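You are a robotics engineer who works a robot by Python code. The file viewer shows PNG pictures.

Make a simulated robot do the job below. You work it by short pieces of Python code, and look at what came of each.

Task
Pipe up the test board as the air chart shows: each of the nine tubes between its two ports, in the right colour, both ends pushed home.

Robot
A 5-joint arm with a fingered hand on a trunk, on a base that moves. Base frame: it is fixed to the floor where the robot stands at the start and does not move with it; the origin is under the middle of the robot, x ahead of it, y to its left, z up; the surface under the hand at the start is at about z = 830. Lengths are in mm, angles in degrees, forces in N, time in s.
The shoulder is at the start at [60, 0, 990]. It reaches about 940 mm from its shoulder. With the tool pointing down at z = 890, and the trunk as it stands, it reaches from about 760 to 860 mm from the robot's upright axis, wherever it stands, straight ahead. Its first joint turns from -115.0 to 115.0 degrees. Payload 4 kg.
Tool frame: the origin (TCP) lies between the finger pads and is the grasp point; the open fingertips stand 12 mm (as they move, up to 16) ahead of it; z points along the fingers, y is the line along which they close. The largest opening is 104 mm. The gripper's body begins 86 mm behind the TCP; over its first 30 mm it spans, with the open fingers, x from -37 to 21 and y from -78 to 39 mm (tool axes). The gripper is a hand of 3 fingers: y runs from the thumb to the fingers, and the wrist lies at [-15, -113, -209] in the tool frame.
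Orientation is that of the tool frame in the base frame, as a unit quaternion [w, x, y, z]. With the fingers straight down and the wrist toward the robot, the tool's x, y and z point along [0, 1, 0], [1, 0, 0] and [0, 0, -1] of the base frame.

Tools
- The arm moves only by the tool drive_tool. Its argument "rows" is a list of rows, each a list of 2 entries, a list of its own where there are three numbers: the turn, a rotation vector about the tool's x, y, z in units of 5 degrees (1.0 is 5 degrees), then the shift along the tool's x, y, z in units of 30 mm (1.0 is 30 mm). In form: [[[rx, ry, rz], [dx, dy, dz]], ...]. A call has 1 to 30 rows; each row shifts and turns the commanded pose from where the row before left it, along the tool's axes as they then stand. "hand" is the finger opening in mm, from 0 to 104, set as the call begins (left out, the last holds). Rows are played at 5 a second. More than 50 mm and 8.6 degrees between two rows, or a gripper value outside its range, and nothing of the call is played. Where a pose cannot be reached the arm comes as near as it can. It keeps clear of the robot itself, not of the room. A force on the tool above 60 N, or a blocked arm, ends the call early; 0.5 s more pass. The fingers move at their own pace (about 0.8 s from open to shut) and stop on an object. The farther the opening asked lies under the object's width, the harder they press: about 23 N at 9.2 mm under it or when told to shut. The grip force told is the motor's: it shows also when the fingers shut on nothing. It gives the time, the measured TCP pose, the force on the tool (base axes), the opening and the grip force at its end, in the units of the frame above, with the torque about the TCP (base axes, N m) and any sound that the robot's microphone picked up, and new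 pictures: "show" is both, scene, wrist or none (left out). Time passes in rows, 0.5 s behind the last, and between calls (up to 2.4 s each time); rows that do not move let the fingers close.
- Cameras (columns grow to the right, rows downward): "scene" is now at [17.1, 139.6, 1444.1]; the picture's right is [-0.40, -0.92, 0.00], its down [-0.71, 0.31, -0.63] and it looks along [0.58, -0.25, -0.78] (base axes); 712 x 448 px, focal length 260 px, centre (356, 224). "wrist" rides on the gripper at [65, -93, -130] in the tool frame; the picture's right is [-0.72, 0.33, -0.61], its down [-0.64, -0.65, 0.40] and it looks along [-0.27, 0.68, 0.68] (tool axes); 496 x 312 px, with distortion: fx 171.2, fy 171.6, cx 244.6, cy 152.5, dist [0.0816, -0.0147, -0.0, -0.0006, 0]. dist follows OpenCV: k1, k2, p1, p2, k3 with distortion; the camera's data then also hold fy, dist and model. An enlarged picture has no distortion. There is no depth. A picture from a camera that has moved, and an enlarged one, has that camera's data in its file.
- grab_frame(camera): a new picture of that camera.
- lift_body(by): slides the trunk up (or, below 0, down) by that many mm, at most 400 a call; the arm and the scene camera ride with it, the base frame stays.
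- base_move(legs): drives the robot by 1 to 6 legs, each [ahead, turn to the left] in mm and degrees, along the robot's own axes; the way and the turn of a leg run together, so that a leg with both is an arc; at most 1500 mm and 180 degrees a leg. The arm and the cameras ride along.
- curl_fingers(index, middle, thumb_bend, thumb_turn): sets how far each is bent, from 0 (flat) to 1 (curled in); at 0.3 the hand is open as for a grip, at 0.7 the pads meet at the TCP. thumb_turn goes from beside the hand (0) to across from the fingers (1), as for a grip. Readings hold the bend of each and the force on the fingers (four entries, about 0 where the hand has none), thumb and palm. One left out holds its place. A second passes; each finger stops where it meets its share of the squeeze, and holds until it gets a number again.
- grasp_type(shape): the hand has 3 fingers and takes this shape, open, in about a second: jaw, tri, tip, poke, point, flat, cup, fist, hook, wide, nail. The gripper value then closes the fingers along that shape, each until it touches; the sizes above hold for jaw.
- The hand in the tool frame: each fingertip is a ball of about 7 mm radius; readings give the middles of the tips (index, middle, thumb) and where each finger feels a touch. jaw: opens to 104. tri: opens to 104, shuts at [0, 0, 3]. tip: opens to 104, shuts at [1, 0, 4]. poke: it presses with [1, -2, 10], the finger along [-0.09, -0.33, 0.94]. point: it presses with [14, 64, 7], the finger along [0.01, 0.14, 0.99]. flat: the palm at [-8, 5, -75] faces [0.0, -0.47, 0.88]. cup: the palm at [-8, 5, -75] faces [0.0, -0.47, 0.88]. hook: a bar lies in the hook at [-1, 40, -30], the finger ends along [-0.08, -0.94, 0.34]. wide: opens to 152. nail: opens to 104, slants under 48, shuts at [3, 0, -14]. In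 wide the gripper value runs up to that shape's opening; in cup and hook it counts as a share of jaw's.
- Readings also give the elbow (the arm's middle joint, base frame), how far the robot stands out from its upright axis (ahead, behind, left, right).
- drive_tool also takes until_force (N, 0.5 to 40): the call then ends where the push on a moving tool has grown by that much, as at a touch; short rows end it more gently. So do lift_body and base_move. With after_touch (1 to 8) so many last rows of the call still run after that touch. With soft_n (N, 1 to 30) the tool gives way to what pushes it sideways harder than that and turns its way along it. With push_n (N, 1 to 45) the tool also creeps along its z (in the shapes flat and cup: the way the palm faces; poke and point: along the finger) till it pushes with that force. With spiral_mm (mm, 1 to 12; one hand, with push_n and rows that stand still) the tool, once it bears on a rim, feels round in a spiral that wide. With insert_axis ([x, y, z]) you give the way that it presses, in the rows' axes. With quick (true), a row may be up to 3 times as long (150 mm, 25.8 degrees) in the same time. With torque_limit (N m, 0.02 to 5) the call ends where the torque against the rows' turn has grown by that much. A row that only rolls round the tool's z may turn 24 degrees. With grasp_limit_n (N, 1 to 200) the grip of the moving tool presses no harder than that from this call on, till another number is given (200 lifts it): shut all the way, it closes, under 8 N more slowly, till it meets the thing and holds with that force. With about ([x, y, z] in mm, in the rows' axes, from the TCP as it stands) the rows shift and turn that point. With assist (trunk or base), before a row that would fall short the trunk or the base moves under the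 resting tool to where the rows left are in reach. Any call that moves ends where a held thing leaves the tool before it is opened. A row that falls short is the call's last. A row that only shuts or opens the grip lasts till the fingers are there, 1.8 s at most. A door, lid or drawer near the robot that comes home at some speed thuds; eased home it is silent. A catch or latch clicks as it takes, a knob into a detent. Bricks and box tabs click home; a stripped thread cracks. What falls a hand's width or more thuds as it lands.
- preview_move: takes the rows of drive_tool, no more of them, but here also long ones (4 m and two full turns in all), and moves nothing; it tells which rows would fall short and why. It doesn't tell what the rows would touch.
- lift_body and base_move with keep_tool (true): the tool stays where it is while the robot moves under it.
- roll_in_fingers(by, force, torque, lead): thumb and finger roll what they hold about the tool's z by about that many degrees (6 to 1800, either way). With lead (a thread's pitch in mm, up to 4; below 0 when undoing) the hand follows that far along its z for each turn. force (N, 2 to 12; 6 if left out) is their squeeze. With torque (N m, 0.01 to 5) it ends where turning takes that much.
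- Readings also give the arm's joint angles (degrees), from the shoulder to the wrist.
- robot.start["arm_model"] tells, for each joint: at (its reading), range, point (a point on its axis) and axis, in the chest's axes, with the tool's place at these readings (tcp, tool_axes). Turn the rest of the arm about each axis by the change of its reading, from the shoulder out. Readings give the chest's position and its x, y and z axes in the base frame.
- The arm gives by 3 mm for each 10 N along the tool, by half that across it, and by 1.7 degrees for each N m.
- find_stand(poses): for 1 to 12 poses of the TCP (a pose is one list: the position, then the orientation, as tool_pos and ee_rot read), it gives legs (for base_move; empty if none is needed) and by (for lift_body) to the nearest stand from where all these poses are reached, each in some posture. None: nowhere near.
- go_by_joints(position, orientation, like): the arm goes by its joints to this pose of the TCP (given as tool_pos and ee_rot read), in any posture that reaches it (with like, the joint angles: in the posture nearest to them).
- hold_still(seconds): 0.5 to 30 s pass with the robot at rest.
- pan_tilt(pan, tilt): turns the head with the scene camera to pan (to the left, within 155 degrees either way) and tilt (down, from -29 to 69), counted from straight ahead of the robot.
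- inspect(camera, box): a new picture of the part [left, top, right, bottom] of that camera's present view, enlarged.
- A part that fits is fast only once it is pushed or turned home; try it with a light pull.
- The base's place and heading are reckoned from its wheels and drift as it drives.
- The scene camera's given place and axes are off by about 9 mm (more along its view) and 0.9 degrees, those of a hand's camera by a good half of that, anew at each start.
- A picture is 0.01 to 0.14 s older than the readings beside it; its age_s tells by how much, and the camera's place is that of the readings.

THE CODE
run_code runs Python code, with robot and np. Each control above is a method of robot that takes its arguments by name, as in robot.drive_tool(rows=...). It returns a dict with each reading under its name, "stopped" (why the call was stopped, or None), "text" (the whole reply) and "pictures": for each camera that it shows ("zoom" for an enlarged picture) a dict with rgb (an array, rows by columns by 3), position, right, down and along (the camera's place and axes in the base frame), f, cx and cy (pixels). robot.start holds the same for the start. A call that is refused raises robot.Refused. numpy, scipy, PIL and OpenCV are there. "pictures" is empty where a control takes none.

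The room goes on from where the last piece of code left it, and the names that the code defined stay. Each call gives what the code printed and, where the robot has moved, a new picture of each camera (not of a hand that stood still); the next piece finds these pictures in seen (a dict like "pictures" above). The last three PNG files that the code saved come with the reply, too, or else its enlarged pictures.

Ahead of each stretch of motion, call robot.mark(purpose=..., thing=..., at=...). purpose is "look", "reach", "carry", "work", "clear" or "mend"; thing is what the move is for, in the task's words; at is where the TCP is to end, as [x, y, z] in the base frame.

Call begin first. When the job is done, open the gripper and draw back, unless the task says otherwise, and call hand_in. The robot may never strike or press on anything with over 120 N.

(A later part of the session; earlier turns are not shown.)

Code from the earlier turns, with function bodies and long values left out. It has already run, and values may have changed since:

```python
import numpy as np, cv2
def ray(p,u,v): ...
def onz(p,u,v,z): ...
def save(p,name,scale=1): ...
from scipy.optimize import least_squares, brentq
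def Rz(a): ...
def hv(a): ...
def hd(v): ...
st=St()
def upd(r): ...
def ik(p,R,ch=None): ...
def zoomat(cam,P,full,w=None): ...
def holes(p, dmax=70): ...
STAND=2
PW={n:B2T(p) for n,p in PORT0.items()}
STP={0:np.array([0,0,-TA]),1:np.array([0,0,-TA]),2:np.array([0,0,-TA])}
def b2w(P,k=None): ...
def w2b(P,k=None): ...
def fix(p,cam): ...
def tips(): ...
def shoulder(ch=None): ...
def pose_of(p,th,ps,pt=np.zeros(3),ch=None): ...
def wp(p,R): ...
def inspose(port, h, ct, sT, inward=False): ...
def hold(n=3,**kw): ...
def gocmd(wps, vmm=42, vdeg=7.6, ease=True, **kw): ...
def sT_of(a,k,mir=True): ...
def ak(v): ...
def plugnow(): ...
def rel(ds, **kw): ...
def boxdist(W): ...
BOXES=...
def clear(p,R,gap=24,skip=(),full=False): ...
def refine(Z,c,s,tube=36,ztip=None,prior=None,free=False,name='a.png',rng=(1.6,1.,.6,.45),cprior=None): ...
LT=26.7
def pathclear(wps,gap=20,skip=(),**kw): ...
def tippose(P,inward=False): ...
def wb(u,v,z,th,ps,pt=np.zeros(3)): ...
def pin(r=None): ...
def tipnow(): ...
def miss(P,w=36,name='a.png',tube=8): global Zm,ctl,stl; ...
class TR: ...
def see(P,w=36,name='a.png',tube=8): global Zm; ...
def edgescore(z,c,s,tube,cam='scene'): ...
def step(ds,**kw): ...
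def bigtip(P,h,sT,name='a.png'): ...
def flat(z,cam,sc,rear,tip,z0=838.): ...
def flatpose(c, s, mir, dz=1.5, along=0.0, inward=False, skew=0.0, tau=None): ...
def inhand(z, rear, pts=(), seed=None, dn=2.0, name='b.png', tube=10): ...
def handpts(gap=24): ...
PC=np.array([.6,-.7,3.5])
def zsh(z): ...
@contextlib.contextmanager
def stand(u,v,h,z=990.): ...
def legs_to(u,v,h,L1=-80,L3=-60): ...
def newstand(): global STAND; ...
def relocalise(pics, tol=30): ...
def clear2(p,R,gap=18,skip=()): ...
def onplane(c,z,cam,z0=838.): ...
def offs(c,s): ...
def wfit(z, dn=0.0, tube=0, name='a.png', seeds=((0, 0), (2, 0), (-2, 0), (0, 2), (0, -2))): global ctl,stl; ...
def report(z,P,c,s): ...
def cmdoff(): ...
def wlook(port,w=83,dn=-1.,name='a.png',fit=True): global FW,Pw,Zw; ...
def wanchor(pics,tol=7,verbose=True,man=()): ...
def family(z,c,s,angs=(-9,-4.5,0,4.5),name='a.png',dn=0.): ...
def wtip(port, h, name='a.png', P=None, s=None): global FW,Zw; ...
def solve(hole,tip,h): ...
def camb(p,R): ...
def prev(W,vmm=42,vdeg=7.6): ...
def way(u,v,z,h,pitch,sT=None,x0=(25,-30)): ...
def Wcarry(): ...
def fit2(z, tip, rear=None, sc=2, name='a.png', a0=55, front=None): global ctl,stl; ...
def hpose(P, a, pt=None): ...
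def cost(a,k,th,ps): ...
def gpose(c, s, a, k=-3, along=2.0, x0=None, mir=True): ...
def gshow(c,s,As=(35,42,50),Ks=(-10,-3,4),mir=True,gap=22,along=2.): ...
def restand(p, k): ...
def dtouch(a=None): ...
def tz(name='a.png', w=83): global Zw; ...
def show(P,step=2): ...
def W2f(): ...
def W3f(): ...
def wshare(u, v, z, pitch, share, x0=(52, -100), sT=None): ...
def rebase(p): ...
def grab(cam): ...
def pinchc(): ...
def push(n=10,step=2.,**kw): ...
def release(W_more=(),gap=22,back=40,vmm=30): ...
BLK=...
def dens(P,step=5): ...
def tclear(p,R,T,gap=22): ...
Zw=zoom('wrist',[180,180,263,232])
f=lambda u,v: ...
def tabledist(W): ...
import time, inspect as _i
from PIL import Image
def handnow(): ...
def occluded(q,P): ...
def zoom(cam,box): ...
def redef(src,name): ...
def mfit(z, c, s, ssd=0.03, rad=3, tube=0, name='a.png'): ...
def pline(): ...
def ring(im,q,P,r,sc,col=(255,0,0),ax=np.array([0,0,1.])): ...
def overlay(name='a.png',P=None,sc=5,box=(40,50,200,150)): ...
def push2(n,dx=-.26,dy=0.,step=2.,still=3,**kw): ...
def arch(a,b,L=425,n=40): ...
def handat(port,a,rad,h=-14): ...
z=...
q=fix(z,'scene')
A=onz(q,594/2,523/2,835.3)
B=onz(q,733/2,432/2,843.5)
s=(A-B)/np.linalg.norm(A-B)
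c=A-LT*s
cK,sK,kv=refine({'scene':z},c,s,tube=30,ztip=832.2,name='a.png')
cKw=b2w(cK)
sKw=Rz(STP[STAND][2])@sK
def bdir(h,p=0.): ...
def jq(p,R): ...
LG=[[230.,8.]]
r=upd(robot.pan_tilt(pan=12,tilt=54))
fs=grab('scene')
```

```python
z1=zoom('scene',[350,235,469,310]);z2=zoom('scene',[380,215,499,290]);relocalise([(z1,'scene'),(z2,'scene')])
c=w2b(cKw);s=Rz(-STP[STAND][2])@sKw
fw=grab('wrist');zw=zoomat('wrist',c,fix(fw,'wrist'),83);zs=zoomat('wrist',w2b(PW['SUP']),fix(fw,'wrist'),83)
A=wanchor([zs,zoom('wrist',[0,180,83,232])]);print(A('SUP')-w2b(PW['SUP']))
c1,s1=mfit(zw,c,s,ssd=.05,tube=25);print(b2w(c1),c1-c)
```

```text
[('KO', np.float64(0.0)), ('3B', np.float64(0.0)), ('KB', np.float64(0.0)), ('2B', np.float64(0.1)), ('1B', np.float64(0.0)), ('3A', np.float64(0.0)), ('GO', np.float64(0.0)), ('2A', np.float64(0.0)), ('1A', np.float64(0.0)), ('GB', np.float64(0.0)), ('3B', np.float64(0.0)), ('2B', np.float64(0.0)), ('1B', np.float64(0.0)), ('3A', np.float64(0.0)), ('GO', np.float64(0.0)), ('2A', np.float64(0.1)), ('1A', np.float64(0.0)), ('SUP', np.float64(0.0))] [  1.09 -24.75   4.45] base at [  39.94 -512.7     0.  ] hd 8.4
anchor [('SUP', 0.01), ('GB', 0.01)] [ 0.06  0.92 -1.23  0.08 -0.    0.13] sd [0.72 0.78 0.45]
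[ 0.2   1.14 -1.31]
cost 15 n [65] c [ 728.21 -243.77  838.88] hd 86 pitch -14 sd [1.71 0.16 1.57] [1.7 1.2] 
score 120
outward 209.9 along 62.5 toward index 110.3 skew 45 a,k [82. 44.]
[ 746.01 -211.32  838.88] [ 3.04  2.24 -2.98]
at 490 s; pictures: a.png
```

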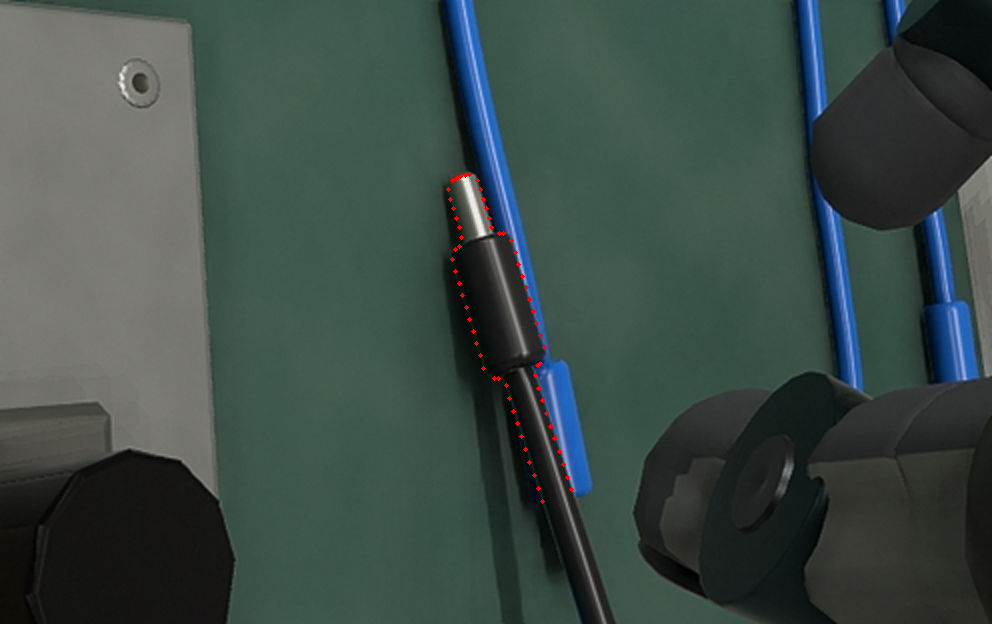

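```python
c,s,kv=refine({'wrist':zw},c1,s1,tube=25,ztip=831.,name=None,ssd=.05);print(b2w(c))
for a in (48,52):
    for k in (-10,-7):
        for p,R,x in gpose(c,s,a,k,1.5,x0=(55,35)): print(a,k,x.round(),jq(p,R),'ypitch %.0f'%np.degrees(np.arcsin(R[2,1])),clear2(p,R,18),tclear(p,R,BLK,18))
print(BLK[::4].round().tolist())
```

```text
cost 14 n [65] c [ 726.74 -243.86  840.23] hd 86 pitch -14 sd [0.8  0.12 0.72] [1.6 1.2] 
[ 744.56 -211.52  840.23]
52 -10 [59. 43.] (True, [-13, 78, 61, 10, 43]) ypitch -13 (-3.3, 11.2, [2.0, 32.0, -15.0]) (10, [0.0, -18.0, -2.0])
52 -7 [42. 34.] (True, [-13, 76, 74, -18, 34]) ypitch 5 (-2.3, 12.7, [0.0, -22.0, -13.0]) (9, [0.0, -18.0, -2.0])
[[743.0, -226.0, 844.0], [736.0, -343.0, 887.0], [640.0, -410.0, 978.0], [521.0, -396.0, 903.0]]
at 490 s; pictures: none, as the robot has not moved
```

```python
def scan(c,s,a,ths,gap=18,along=1.5,ps0=35,dz=1.):
    out=[]
    for th in ths:
        P=c-along*s;so=least_squares(lambda x:[ak(pose_of(P,th,x[0],PC)[1].T@s)[0]-a],[ps0]);p,R=pose_of(P,th,so.x[0],PC);d,H,Wp=clear(p+[0,0,dz],R,gap,full=True)
        print('th',th,'ps %.0f'%so.x[0],'a,k',np.round(ak(R.T@s)),jq(p,R),'ypitch %.0f'%np.degrees(np.arcsin(R[2,1])),'index %.1f thumb %.1f'%(d[H[:,1]>0].min(),d[H[:,1]<0].min()));out.append((p,R,np.array([th,so.x[0]])))
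    return out
for a in (46,52): O=scan(c,s,a,(44,47,50,53))
```

```text
th 44 ps 43 a,k [ 46. -13.] (True, [-13, 76, 74, -16, 44]) ypitch -0 index 1.7 thumb 0.7
th 47 ps 45 a,k [ 46. -13.] (True, [-13, 76, 72, -11, 45]) ypitch -3 index 0.8 thumb 1.7
th 50 ps 47 a,k [ 46. -13.] (True, [-13, 76, 70, -6, 47]) ypitch -6 index -0.2 thumb 2.7
th 53 ps 48 a,k [ 46. -14.] (True, [-13, 76, 68, -1, 48]) ypitch -9 index -1.1 thumb 3.7
th 44 ps 35 a,k [52. -7.] (True, [-13, 76, 73, -15, 35]) ypitch 3 index 2.5 thumb -0.6
th 47 ps 36 a,k [52. -8.] (True, [-13, 76, 71, -10, 36]) ypitch -0 index 1.5 thumb 0.5
th 50 ps 38 a,k [52. -8.] (True, [-13, 76, 69, -5, 38]) ypitch -3 index 0.5 thumb 1.5
th 53 ps 40 a,k [52. -9.] (True, [-13, 76, 67, 0, 40]) ypitch -6 index -0.5 thumb 2.6
at 490 s; pictures: none, as the robot has not moved
```

```python
p,R,x=scan(c,s,52,(48,))[0];pK=p.copy();xK=x.copy();eu=bdir(0);ev=bdir(90)
W=[np.r_[p-60*eu+50*ev+[0,0,70],48,25],np.r_[p-31*eu+62*ev+[0,0,14],x],np.r_[p-29*eu+62*ev+[0,0,.8],x]]
P=pathclear(W,18);print([tclear(a,b,BLK,18)[0] for a,b in P])
robot.mark(purpose='reach',thing='free end of the black tube',at=p.tolist())
r=gocmd(W,hand=18,until_force=5) if False else gocmd(W,hand=18)
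r=gocmd([np.r_[p-12*eu+58*ev+[0,0,-.3],x],np.r_[p+1*eu+46*ev+[0,0,-.3],x]],vmm=12,until_force=6)
print(r['finger forces']);save(zoom('wrist',[170,140,294,218]),'a.png',2)
```

```text
th 48 ps 37 a,k [52. -8.] (True, [-13, 76, 71, -8, 37]) ypitch -1 index 1.2 thumb 0.8
n 11 all ok True qmin [-20.  37.   0.  70.   0. -17. -21.] qmax [-18.  76.   0. 115.   0.  -8.  37.]
[107.9, 100.3, 90.8, 80.5, 71.0, 66.0, 67.5, 54.0, 33.9, 14.0, 0.6]
[161, 171, 179, 164, 145, 125, 105, 87, 71, 51, 44]
t 493 stop None pos [ 702.9 -184.3  842.3] err [ 0.01 -0.97 -2.04] rot err 0.2 F [-0.8, 0.0, 0.7] gap 18.7 grip 0.1
t 495 stop None pos [ 730.1 -201.3  842.1] err [-1.46  0.3  -1.14] rot err 0.3 F [-0.1, 0.4, 0.2] gap 19.2 grip 0.1
[0.0, 0.0, 0.1, 0.0, 0.0, 0.1]
at 495 s; pictures: scene, wrist, a.png
```

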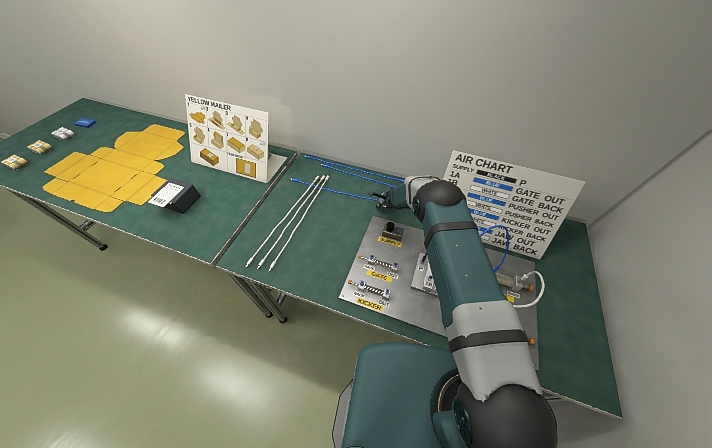

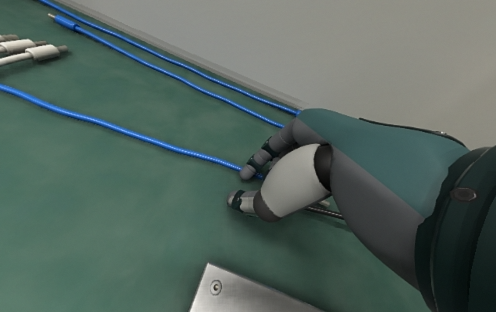

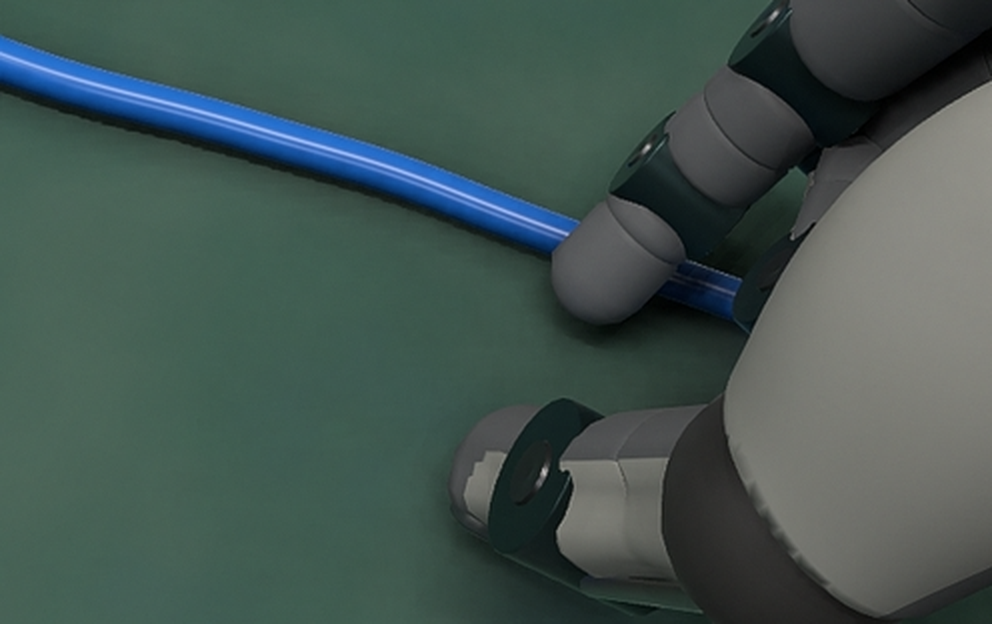

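```python
r=gocmd([np.r_[pK+[.5,0,.5],xK]],vmm=12,until_force=5)
tz('b.png');c2,s2=mfit(Zw,c,s);print(c2-c,r['finger forces'],r['fingertips'])
```

```text
t 498 stop None pos [ 727.7 -248.9  843.2] err [ 0.2  -1.51 -0.84] rot err 0.2 F [-0.1, -0.3, 0.6] gap 19.3 grip 0.0
cost 4 n [38] c [ 727.9  -245.76  839.86] hd 87 pitch -15 sd [0.46 0.1  0.76] [0.7 1. ] 
score 74
outward 0.3 along 1.3 toward index 0.6 skew -7 a,k [50. -8.]
[ 1.16 -1.89 -0.38] [0.1, 0.0, 0.0, 0.1, 0.0, 0.1] [[0.7, 16.0, 3.3], [-8.7, -3.8, -47.1], [0.1, -17.0, 3.0]]
at 498 s; pictures: scene, wrist, b.png, a.png
```

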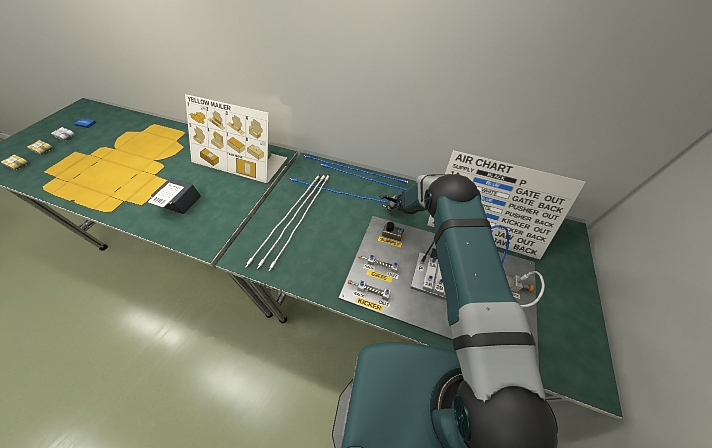

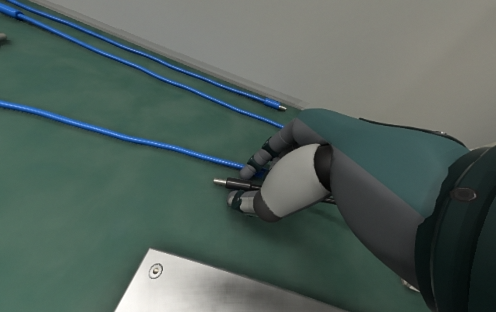

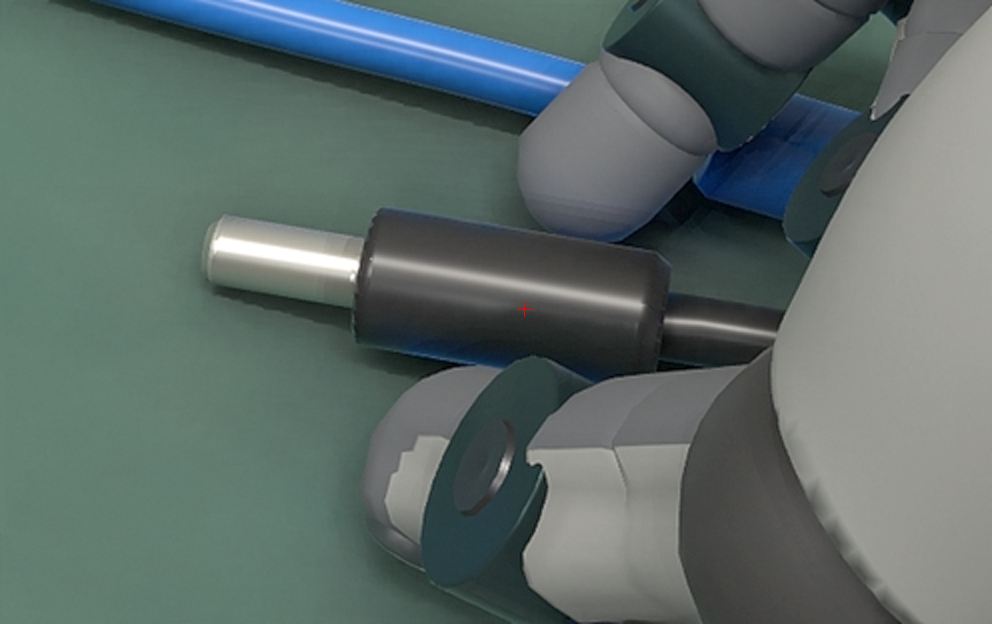

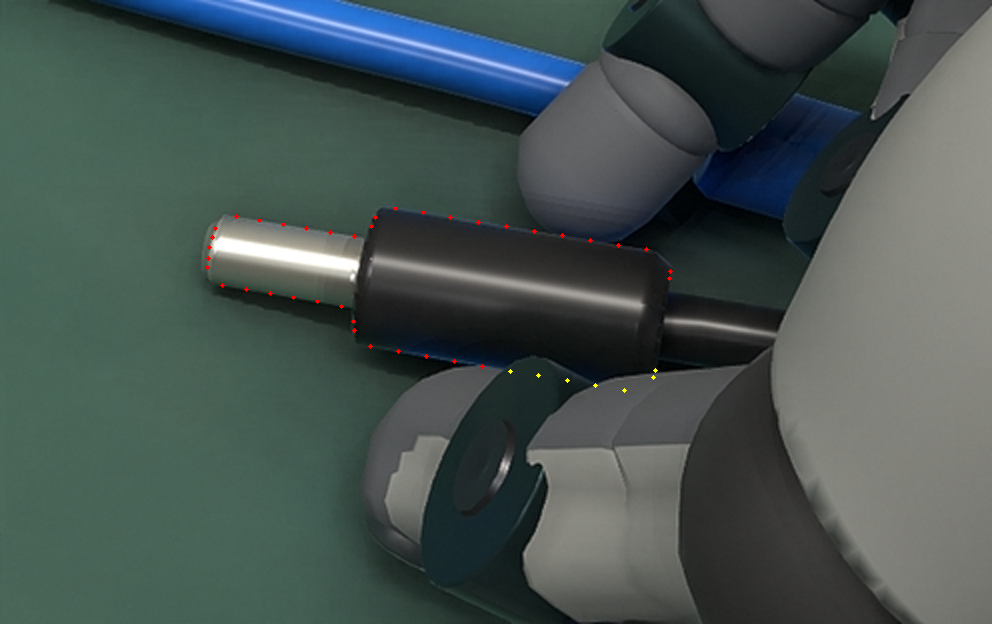

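```python
c,s=c2,s2
r=rel([[.3,0,-1.1]]);ctl=st.R.T@(c-st.p);stl=st.R.T@s;offs(c,s)
r=hold(4,hand=0,grasp_limit_n=12);pin();print(dtouch())
tz('b.png');wfit(Zw,name=None)
```

```text
t 498 None pos [ 727.6 -248.6  843.2] F [0.3, -0.1, 0.2] None fing [0.0, 0.0, 0.1, 0.0, 0.0, 0.1] []
outward 0.4 along 1.0 toward index 0.7 skew -7 a,k [50. -8.]
t 500 None gap 10.8 grip 12.0 [9.4, 0.0, 0.0, 0.1, 9.4, 0.0] [[1.0, 10.1, 3.4], [-7.7, -3.4, -56.1], [0.4, -11.5, 1.9]] [[0.3, 6.2, 4.0], None, [-0.2, -6.5, 3.6]] [0.05, 0.0, -0.06]
t 499.7 F 9.4 9.4 tips [ 1.  10.1  3.4] [  0.4 -11.5   1.9] dist 21.7 axis pt [-0.74 -0.24  5.09] bias [-1.58 -0.18  2.58]
2.1
cost 4 n [35] c [ 727.39 -245.54  839.75] hd 84 pitch -16 sd [0.39 0.11 0.62] [0.7 1. ] 
outward 0.8 along 1.3 toward index 0.3 skew -1 a,k [50. -5.]
at 500 s; pictures: scene, wrist, b.png
```

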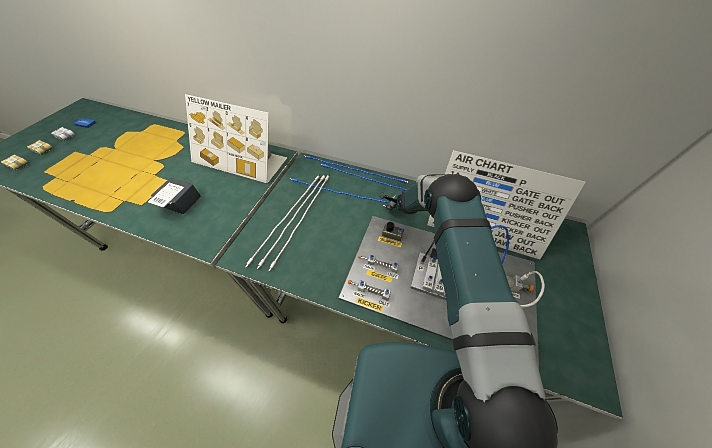

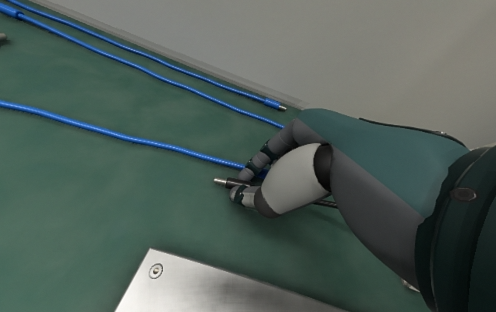

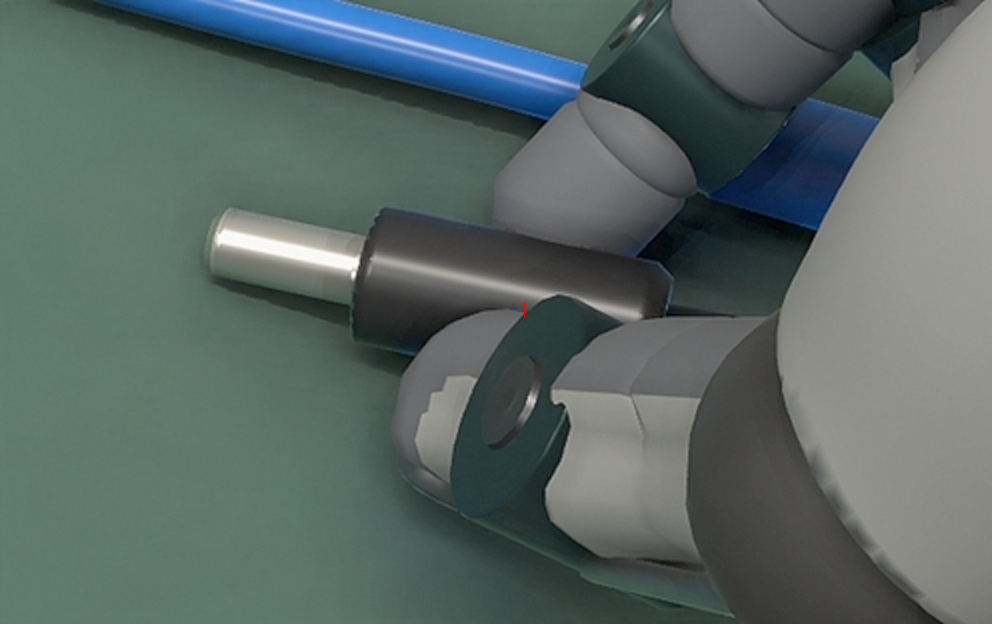

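```python
W=[way(740,-214,885,90,-24,x0=(45,25)),way(695,-238,945,90,-50,x0=(40,0)),way(640,-270,965,90,-74,x0=(35,-30))]
p,R=inspose('SUP',24,ctl,stl);W.append(wp(p,R));print([w[3:].round() for w in W])
P=pathclear(W,12,vmm=30,vdeg=4.5);show(P)
```

```text
[array([18., 12.]), array([ 16., -18.]), array([ 21., -43.]), array([ 27., -59.])]
n 27 all ok True qmin [-17.  53.   0.  72.   0. -61. -59.] qmax [-13.  76.   0. 122.   0. -12.  36.]
[-0.0, 1.4, 3.3, 5.8, 8.9, 12.6, 17.1, 19.2, 23.0, 30.0, 39.2, 40.8, 42.3, 44.9, 48.6, 51.2, 52.5, 53.5, 53.5, 52.5, 52.7, 54.2, 55.4, 54.6, 48.5, 43.2, 40.6]
   [ 746. -216.  844.] True [-13.  76.  72. -12.  36.] tube dir -92 pitch -16  y-share 1.00 -0.0
   [ 745. -215.  850.] True [-13.  76.  77. -25.  32.] tube dir -92 pitch -15  y-share 0.98 3.3
   [ 745. -214.  858.] True [-13.  76.  80. -36.  28.] tube dir -91 pitch -16  y-share 0.95 8.9
   [ 743. -214.  868.] True [-14.  76.  82. -46.  22.] tube dir -91 pitch -18  y-share 0.89 17.1
   [ 741. -214.  881.] True [-14.  76.  85. -52.  14.] tube dir -90 pitch -22  y-share 0.83 23.0
   [ 734. -216.  899.] True [-14.  73.  89. -54.   6.] tube dir -89 pitch -30  y-share 0.78 39.2
   [ 721. -223.  919.] True [-15.  69.  95. -57.  -3.] tube dir -89 pitch -37  y-share 0.73 42.3
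   [ 706. -232.  936.] True [-15.  65. 100. -59. -12.] tube dir -89 pitch -45  y-share 0.67 48.6
   [ 689. -241.  948.] True [-15.  62. 105. -61. -21.] tube dir -90 pitch -53  y-share 0.60 52.5
   [ 670. -252.  958.] True [-16.  58. 111. -61. -29.] tube dir -91 pitch -61  y-share 0.55 53.5
   [ 651. -264.  964.] True [-16.  55. 116. -61. -38.] tube dir -90 pitch -69  y-share 0.51 52.7
   [ 633. -274.  964.] True [-16.  53. 119. -60. -46.] tube dir -90 pitch -77  y-share 0.45 55.4
   [ 617. -283.  955.] True [-17.  53. 121. -59. -55.] tube dir -90 pitch -86  y-share 0.39 48.5
   [ 609. -288.  947.] True [-17.  53. 122. -58. -59.] tube dir 10 pitch -90  y-share 0.85 40.6
   [ 609. -288.  947.] True [-17.  53. 122. -58. -59.] tube dir 10 pitch -90  y-share 0.85 40.6
at 500 s; pictures: none, as the robot has not moved
```

```python
W=[wb(741,-216,880,46,28),wb(700,-236,940,39,-2),wb(645,-268,966,32,-36)];W.append(wp(p,R))
P=pathclear(W,12,vmm=30,vdeg=5);show(P,3)
robot.mark(purpose='carry',thing='black tube end to SUPPLY',at=p.tolist())
r=gocmd(W[:2],vmm=30,vdeg=5,ease=True) if False else None
r=gocmd(W,vmm=30,vdeg=5);pin();tz('b.png');wfit(Zw,name=None)
```

```text
n 22 all ok True qmin [-17.  49.   0.  72.   0. -58. -59.] qmax [-13.  74.   0. 122.   0.  -9.  34.]
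[10.6, 29.1, 42.0, 53.2, 63.3, 66.5, 65.1, 62.9, 59.9, 57.1, 55.0, 53.7, 53.1, 53.2, 54.0, 55.0, 55.8, 55.9, 52.3, 47.1, 42.8, 40.6]
   [ 745. -216.  855.] True [-13.  74.  72.  -9.  34.] tube dir -90 pitch -17  y-share 1.00 10.6
   [ 734. -218.  900.] True [-14.  66.  81. -13.  21.] tube dir -82 pitch -26  y-share 0.99 53.2
   [ 713. -229.  928.] True [-14.  60.  91. -20.   7.] tube dir -75 pitch -35  y-share 0.98 65.1
   [ 692. -240.  946.] True [-15.  55.  99. -26.  -7.] tube dir -69 pitch -46  y-share 0.96 57.1
   [ 669. -254.  960.] True [-15.  51. 107. -34. -21.] tube dir -64 pitch -57  y-share 0.93 53.1
   [ 646. -268.  966.] True [-16.  49. 114. -41. -35.] tube dir -59 pitch -69  y-share 0.91 55.0
   [ 624. -280.  959.] True [-16.  50. 120. -51. -49.] tube dir -55 pitch -81  y-share 0.88 52.3
   [ 609. -288.  947.] True [-17.  53. 122. -58. -59.] tube dir 10 pitch -90  y-share 0.85 40.6
   [ 609. -288.  947.] True [-17.  53. 122. -58. -59.] tube dir 10 pitch -90  y-share 0.85 40.6
t 505 stop None pos [ 585.8 -309.6  946. ] err [-0.14 -0.34 -0.99] rot err 0.4 F [0.5, -0.8, -0.2] gap 11.0 grip 12.3
t 504.7 F 9.7 9.4 tips [ 1.  10.1  3.4] [  0.4 -11.5   1.9] dist 21.7 axis pt [-1.57  0.56  5.07] bias [-2.54  0.23  2.44]
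cost 3 n [33] c [ 587.17 -311.1   942.01] hd 144 pitch -89 sd [0.55 0.11 0.15] [1.3 0.8] 
outward 0.2 along 1.4 toward index 0.1 skew -1 a,k [51. -4.]
at 505 s; pictures: scene, wrist, b.png
```

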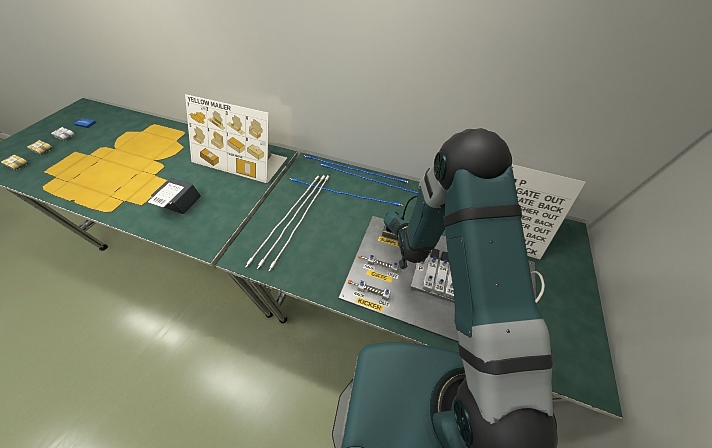

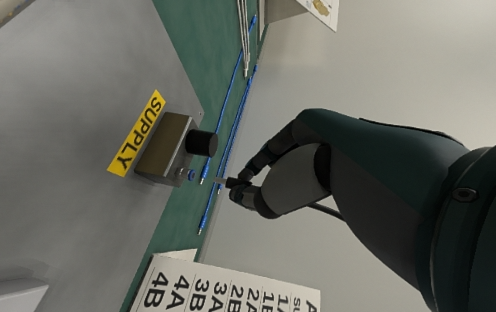

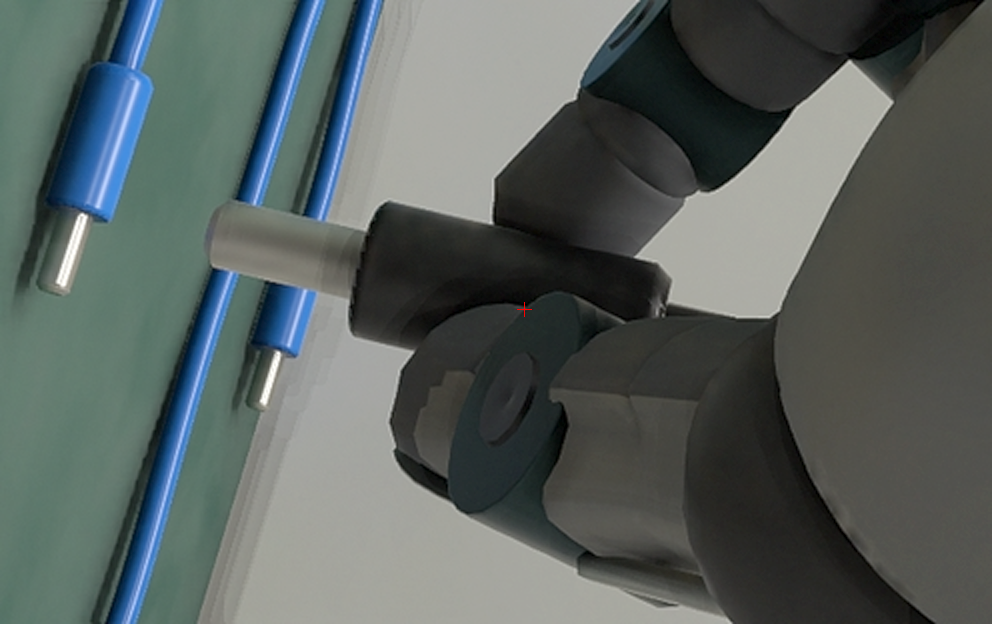

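```python
z2=zoom('wrist',[160,145,243,197]);print(holes(z2))
def port_fit(port,pics,prior,sd=(.8,.8,.6)):
    # one port from its hole in one or more hand-camera pictures
    P0=w2b(PW[port])+prior;M=[]
    for p in pics:
        q=fix(p,'wrist');H=[(np.linalg.norm(np.cross(P0-ray(q,u,v)[0],ray(q,u,v)[1])),u,v) for u,v,a in holes(p)]
        if H and min(H)[0]<6: M.append(ray(q,*min(H)[1:]))
    so=least_squares(lambda x:np.concatenate([np.cross(x-o,d)/.3 for o,d in M]+[(x-P0)/sd]),P0);print(len(M),'views; offset',so.x-w2b(PW[port]));return so.x
Pw=port_fit('SUP',[zs,z2],np.array([.2,1.1,-1.3]))
p,R=tippose(Pw+[0,0,3.2])
r=gocmd([wp(p,R)],vmm=14,vdeg=3);tz('b.png');wfit(Zw,name=None);overlay(sc=8);print(tipnow()-Pw,plugnow()[1])
```

```text
[(194.74662272135416, 181.775390625, 48.576416015625)]
2 views; offset [ 0.81  0.33 -1.94]
t 507 stop None pos [ 586.2 -307.5  923.8] err [-1.1   1.46 -0.47] rot err 0.5 F [0.5, -0.8, -0.4] gap 11.0 grip 11.9
cost 3 n [33] c [ 587.95 -308.99  919.87] hd -163 pitch -90 sd [0.61 0.12 0.16] [1.1 0.8] 
outward 0.4 along 1.4 toward index 0.2 skew -1 a,k [51. -4.]
px/mm x [12. 10.] y [ 14. -44.] z [43. 10.] hole at [440. 580.]
[-0.99  1.46  2.75] [-0.01 -0.   -1.  ]
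at 507 s; pictures: scene, wrist, b.png, a.png
```

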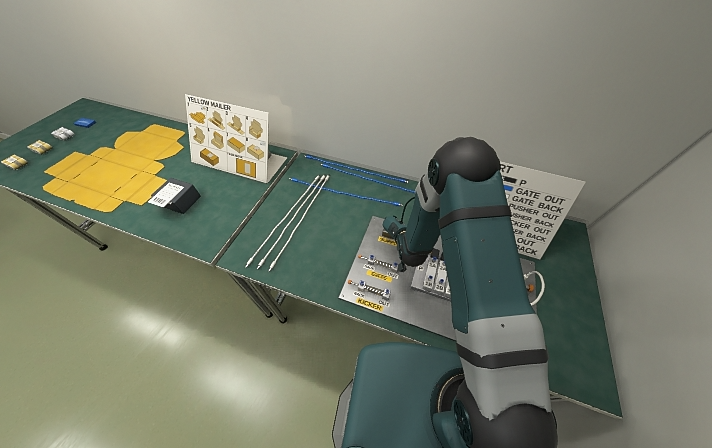

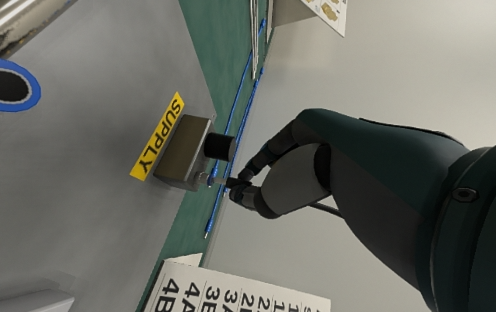

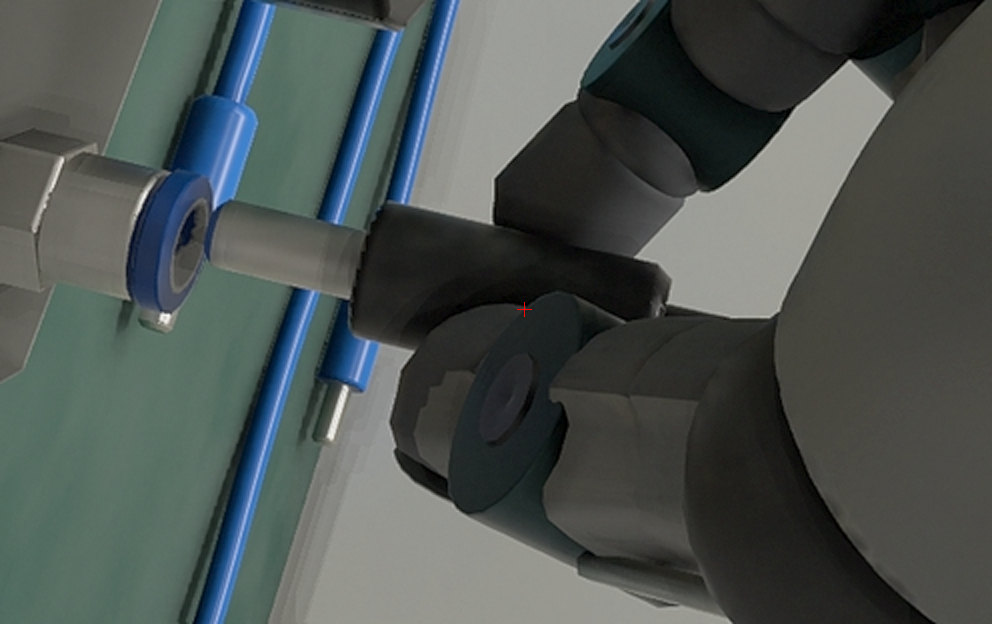

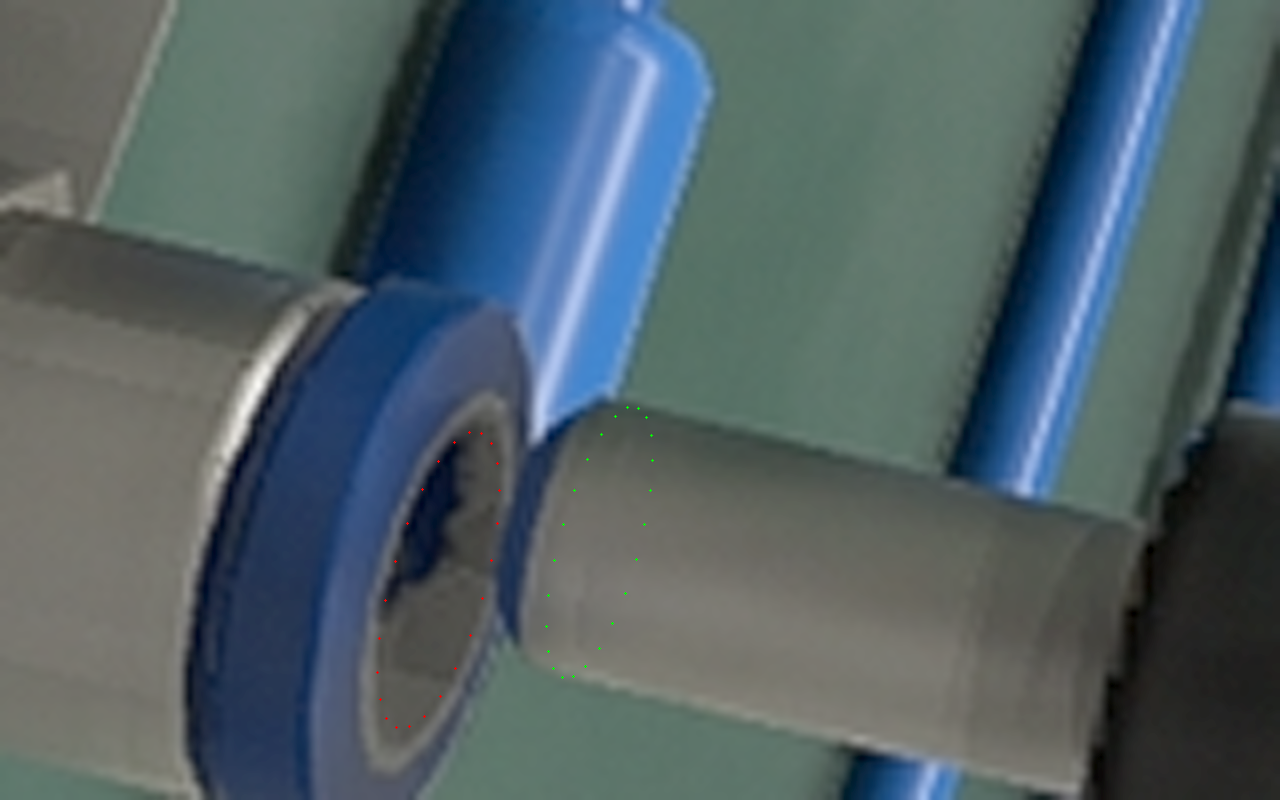

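```python
robot.mark(purpose='work',thing='black tube end into SUPPLY',at=(st.p+[1,-1.4,-17]).tolist())
r=rel([[.6,-1.5,0],[0,0,0],[0,0,-2],[0,0,-2],[0,0,-2],[0,0,0],[0,0,0],[0,0,0]]);tz('b.png');overlay(sc=8);print(tipnow()-Pw);pin()
```

```text
t 508 None pos [ 587.6 -307.9  918.5] F [-0.9, 0.0, 3.0] [0.42, 0.03, 2.24] fing [9.5, 0.0, 0.0, 0.0, 9.6, 0.0] []
px/mm x [11. 10.] y [ 14. -44.] z [43. 11.] hole at [656. 600.]
[ 0.48  0.99 -2.54]
t 508.3 F 9.5 9.6 tips [ 1.  10.1  3.4] [  0.4 -11.5   1.9] dist 21.7 axis pt [-1.16  0.1   4.57] bias [-2.02  0.01  1.94]
at 508 s; pictures: scene, wrist, b.png, a.png
```

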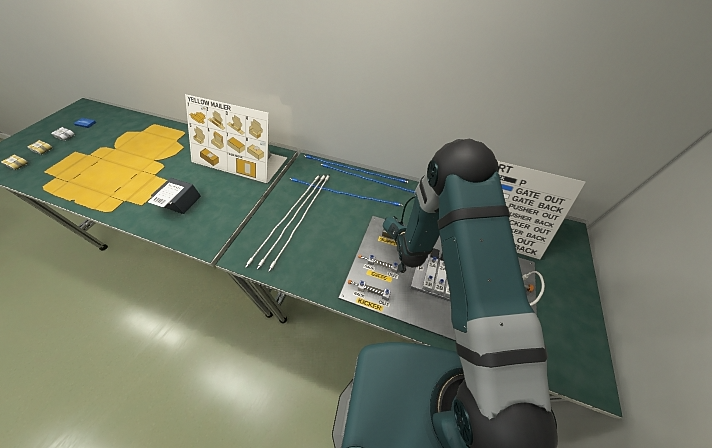

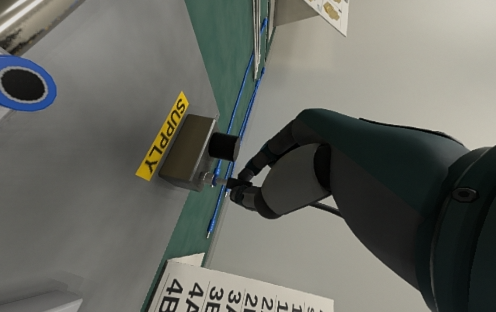

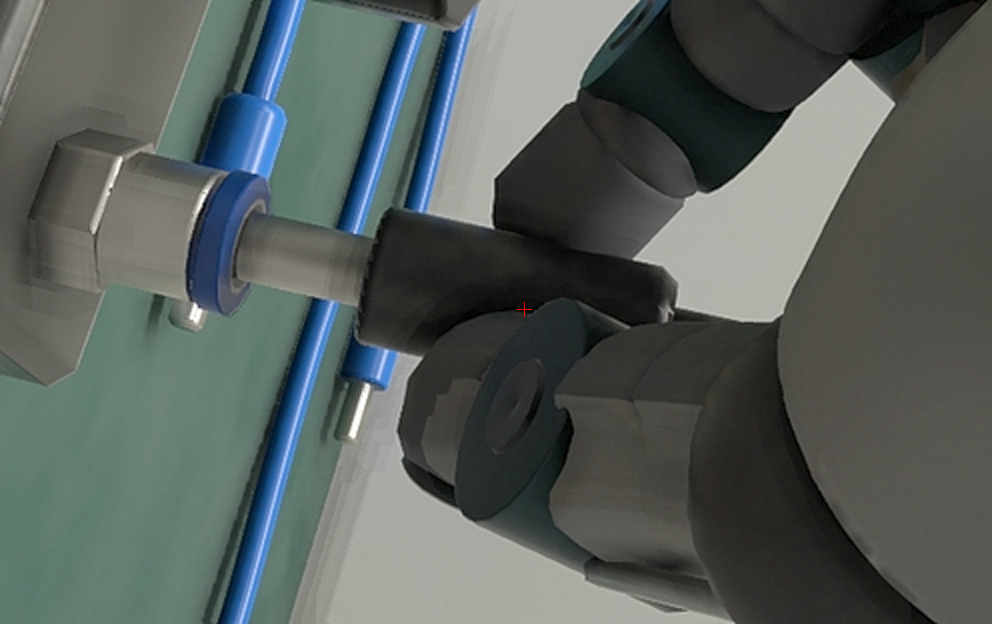

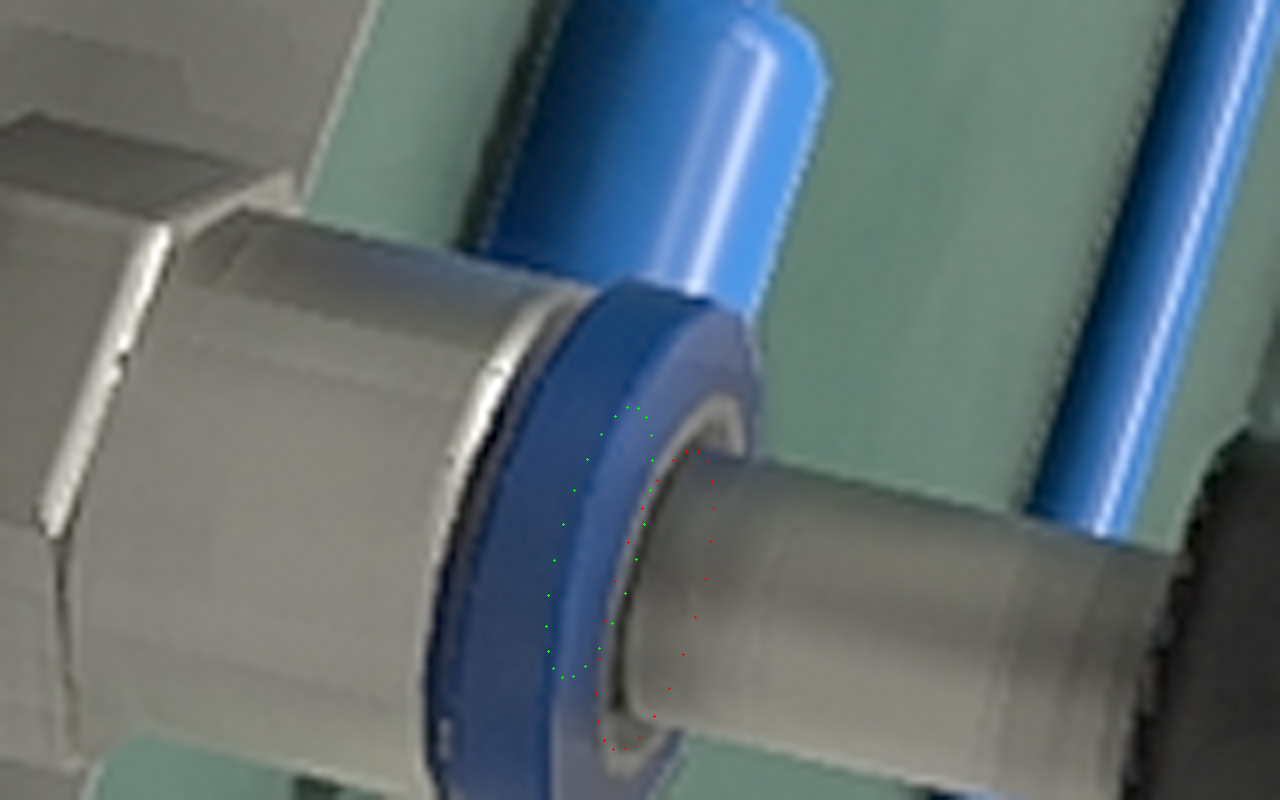

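```python
er=hv(hd(st.p-shoulder()))
def push3(n,f=.24,step=2.,still=3,add=(0,0),**kw):
    er=hv(hd(st.p-shoulder()));d=-f*er*step/2+[add[0],add[1],-step]
    r=rel([d]*n+[[0,0,0]]*still,**kw);return any('snap' in l for l in r['text'].split('\n') if 'heard' in l)
ok=push3(8,hand=0,grasp_limit_n=22);print(ok);tz('b.png');pin()
```

```text
t 511 None pos [ 584.6 -308.4  908.9] F [-4.2, 1.9, 17.6] [-4.73, 1.8, 18.86] fing [20.8, 0.1, 0.0, 0.1, 21.7, 0.0] []
False
t 510.6 F 20.8 21.7 tips [ 1.  10.1  3.4] [-4.9 -9.3  1.5] dist 20.4 axis pt [-3.14  0.82  4.35] bias [-1.38  0.14  2.2 ]
at 511 s; pictures: scene, wrist, b.png
```

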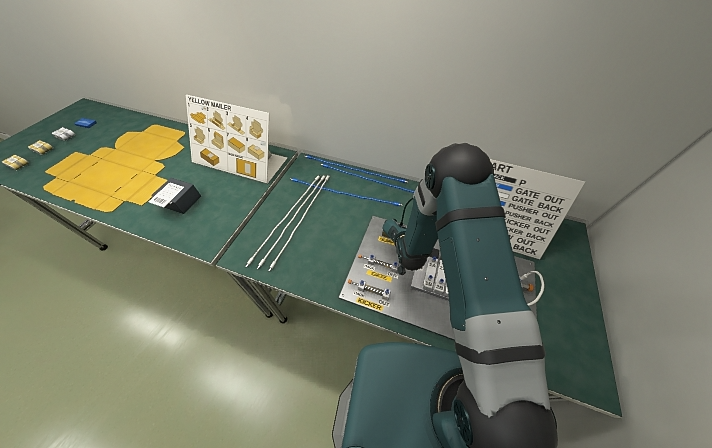

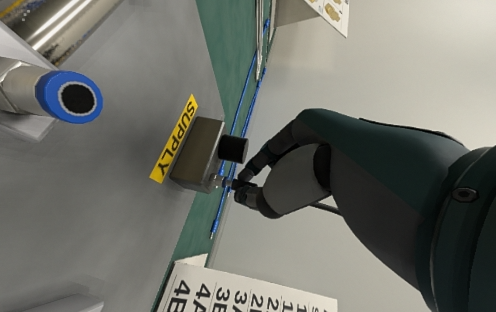

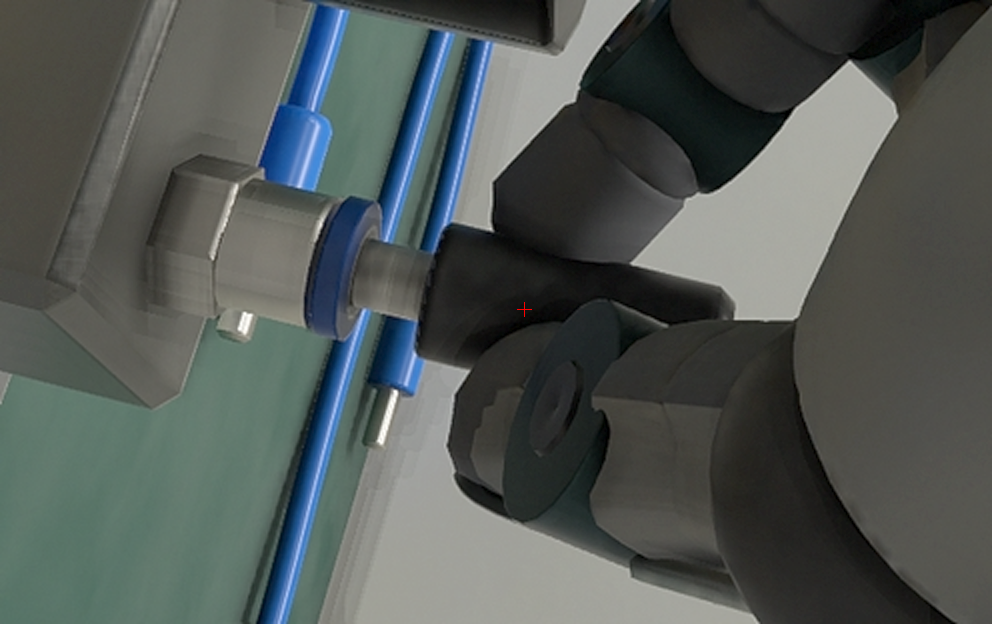

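```python
r=rel([[-1.0,.4,0],[-.8,.3,-.5],[0,0,0],[0,0,0],[0,0,0]]);tz('b.png');pin()
```

```text
t 512 None pos [ 582.8 -308.3  908. ] F [-1.5, 3.0, 16.0] [-1.43, 2.95, 16.73] fing [20.5, 0.1, 0.0, 0.0, 19.3, 0.0] []
t 511.7 F 20.5 19.3 tips [ 1.  10.1  3.4] [-5.2 -9.1  1. ] dist 20.3 axis pt [-2.54  1.12  4.49] bias [-0.68 -0.26  2.37]
at 512 s; pictures: scene, wrist, b.png
```

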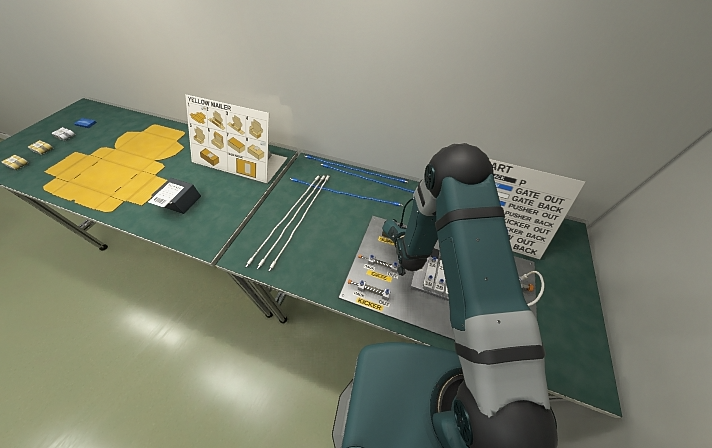

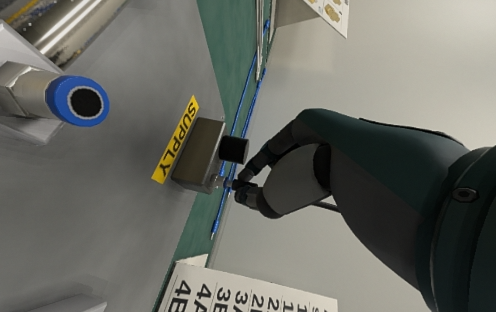

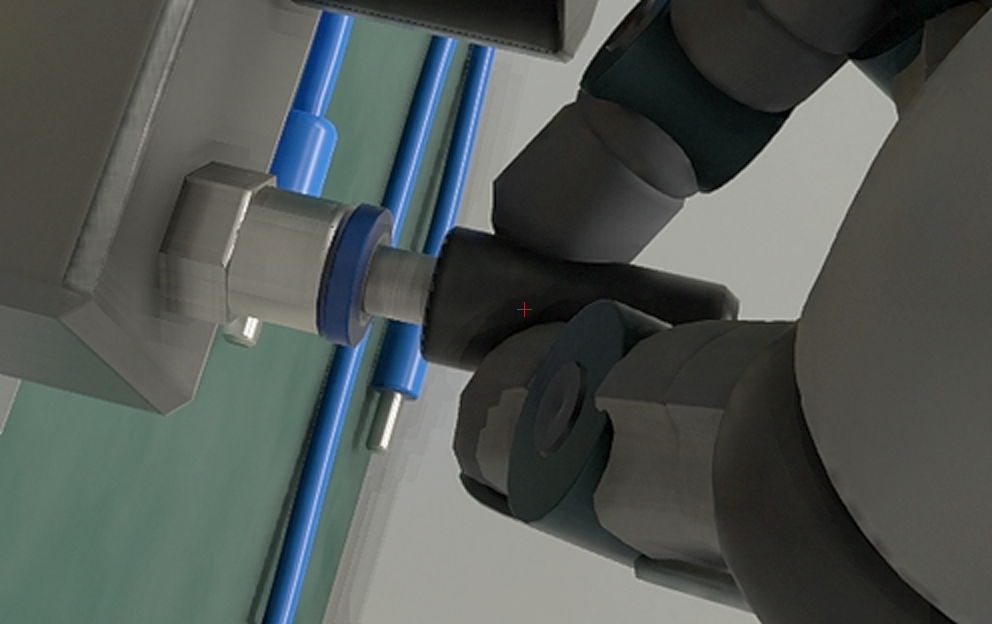

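```python
r=rel([[-.4,.9,0],[-.2,.5,-1.5],[-.1,0,-1.5],[0,0,0],[0,0,0],[0,0,0]]);tz('b.png');pin()
```

```text
t 513 None pos [ 582.4 -309.   905.3] F [-3.0, -0.9, 18.2] [-3.29, 1.07, 18.64] fing [18.5, 0.0, 0.0, 0.0, 20.7, 0.0] []
t 513.0 F 18.5 20.7 tips [0.5 9.6 3.1] [-6.5 -8.5  1. ] dist 19.5 axis pt [-2.95  1.31  3.72] bias [0.11 0.02 1.93]
at 513 s; pictures: scene, wrist, b.png
```

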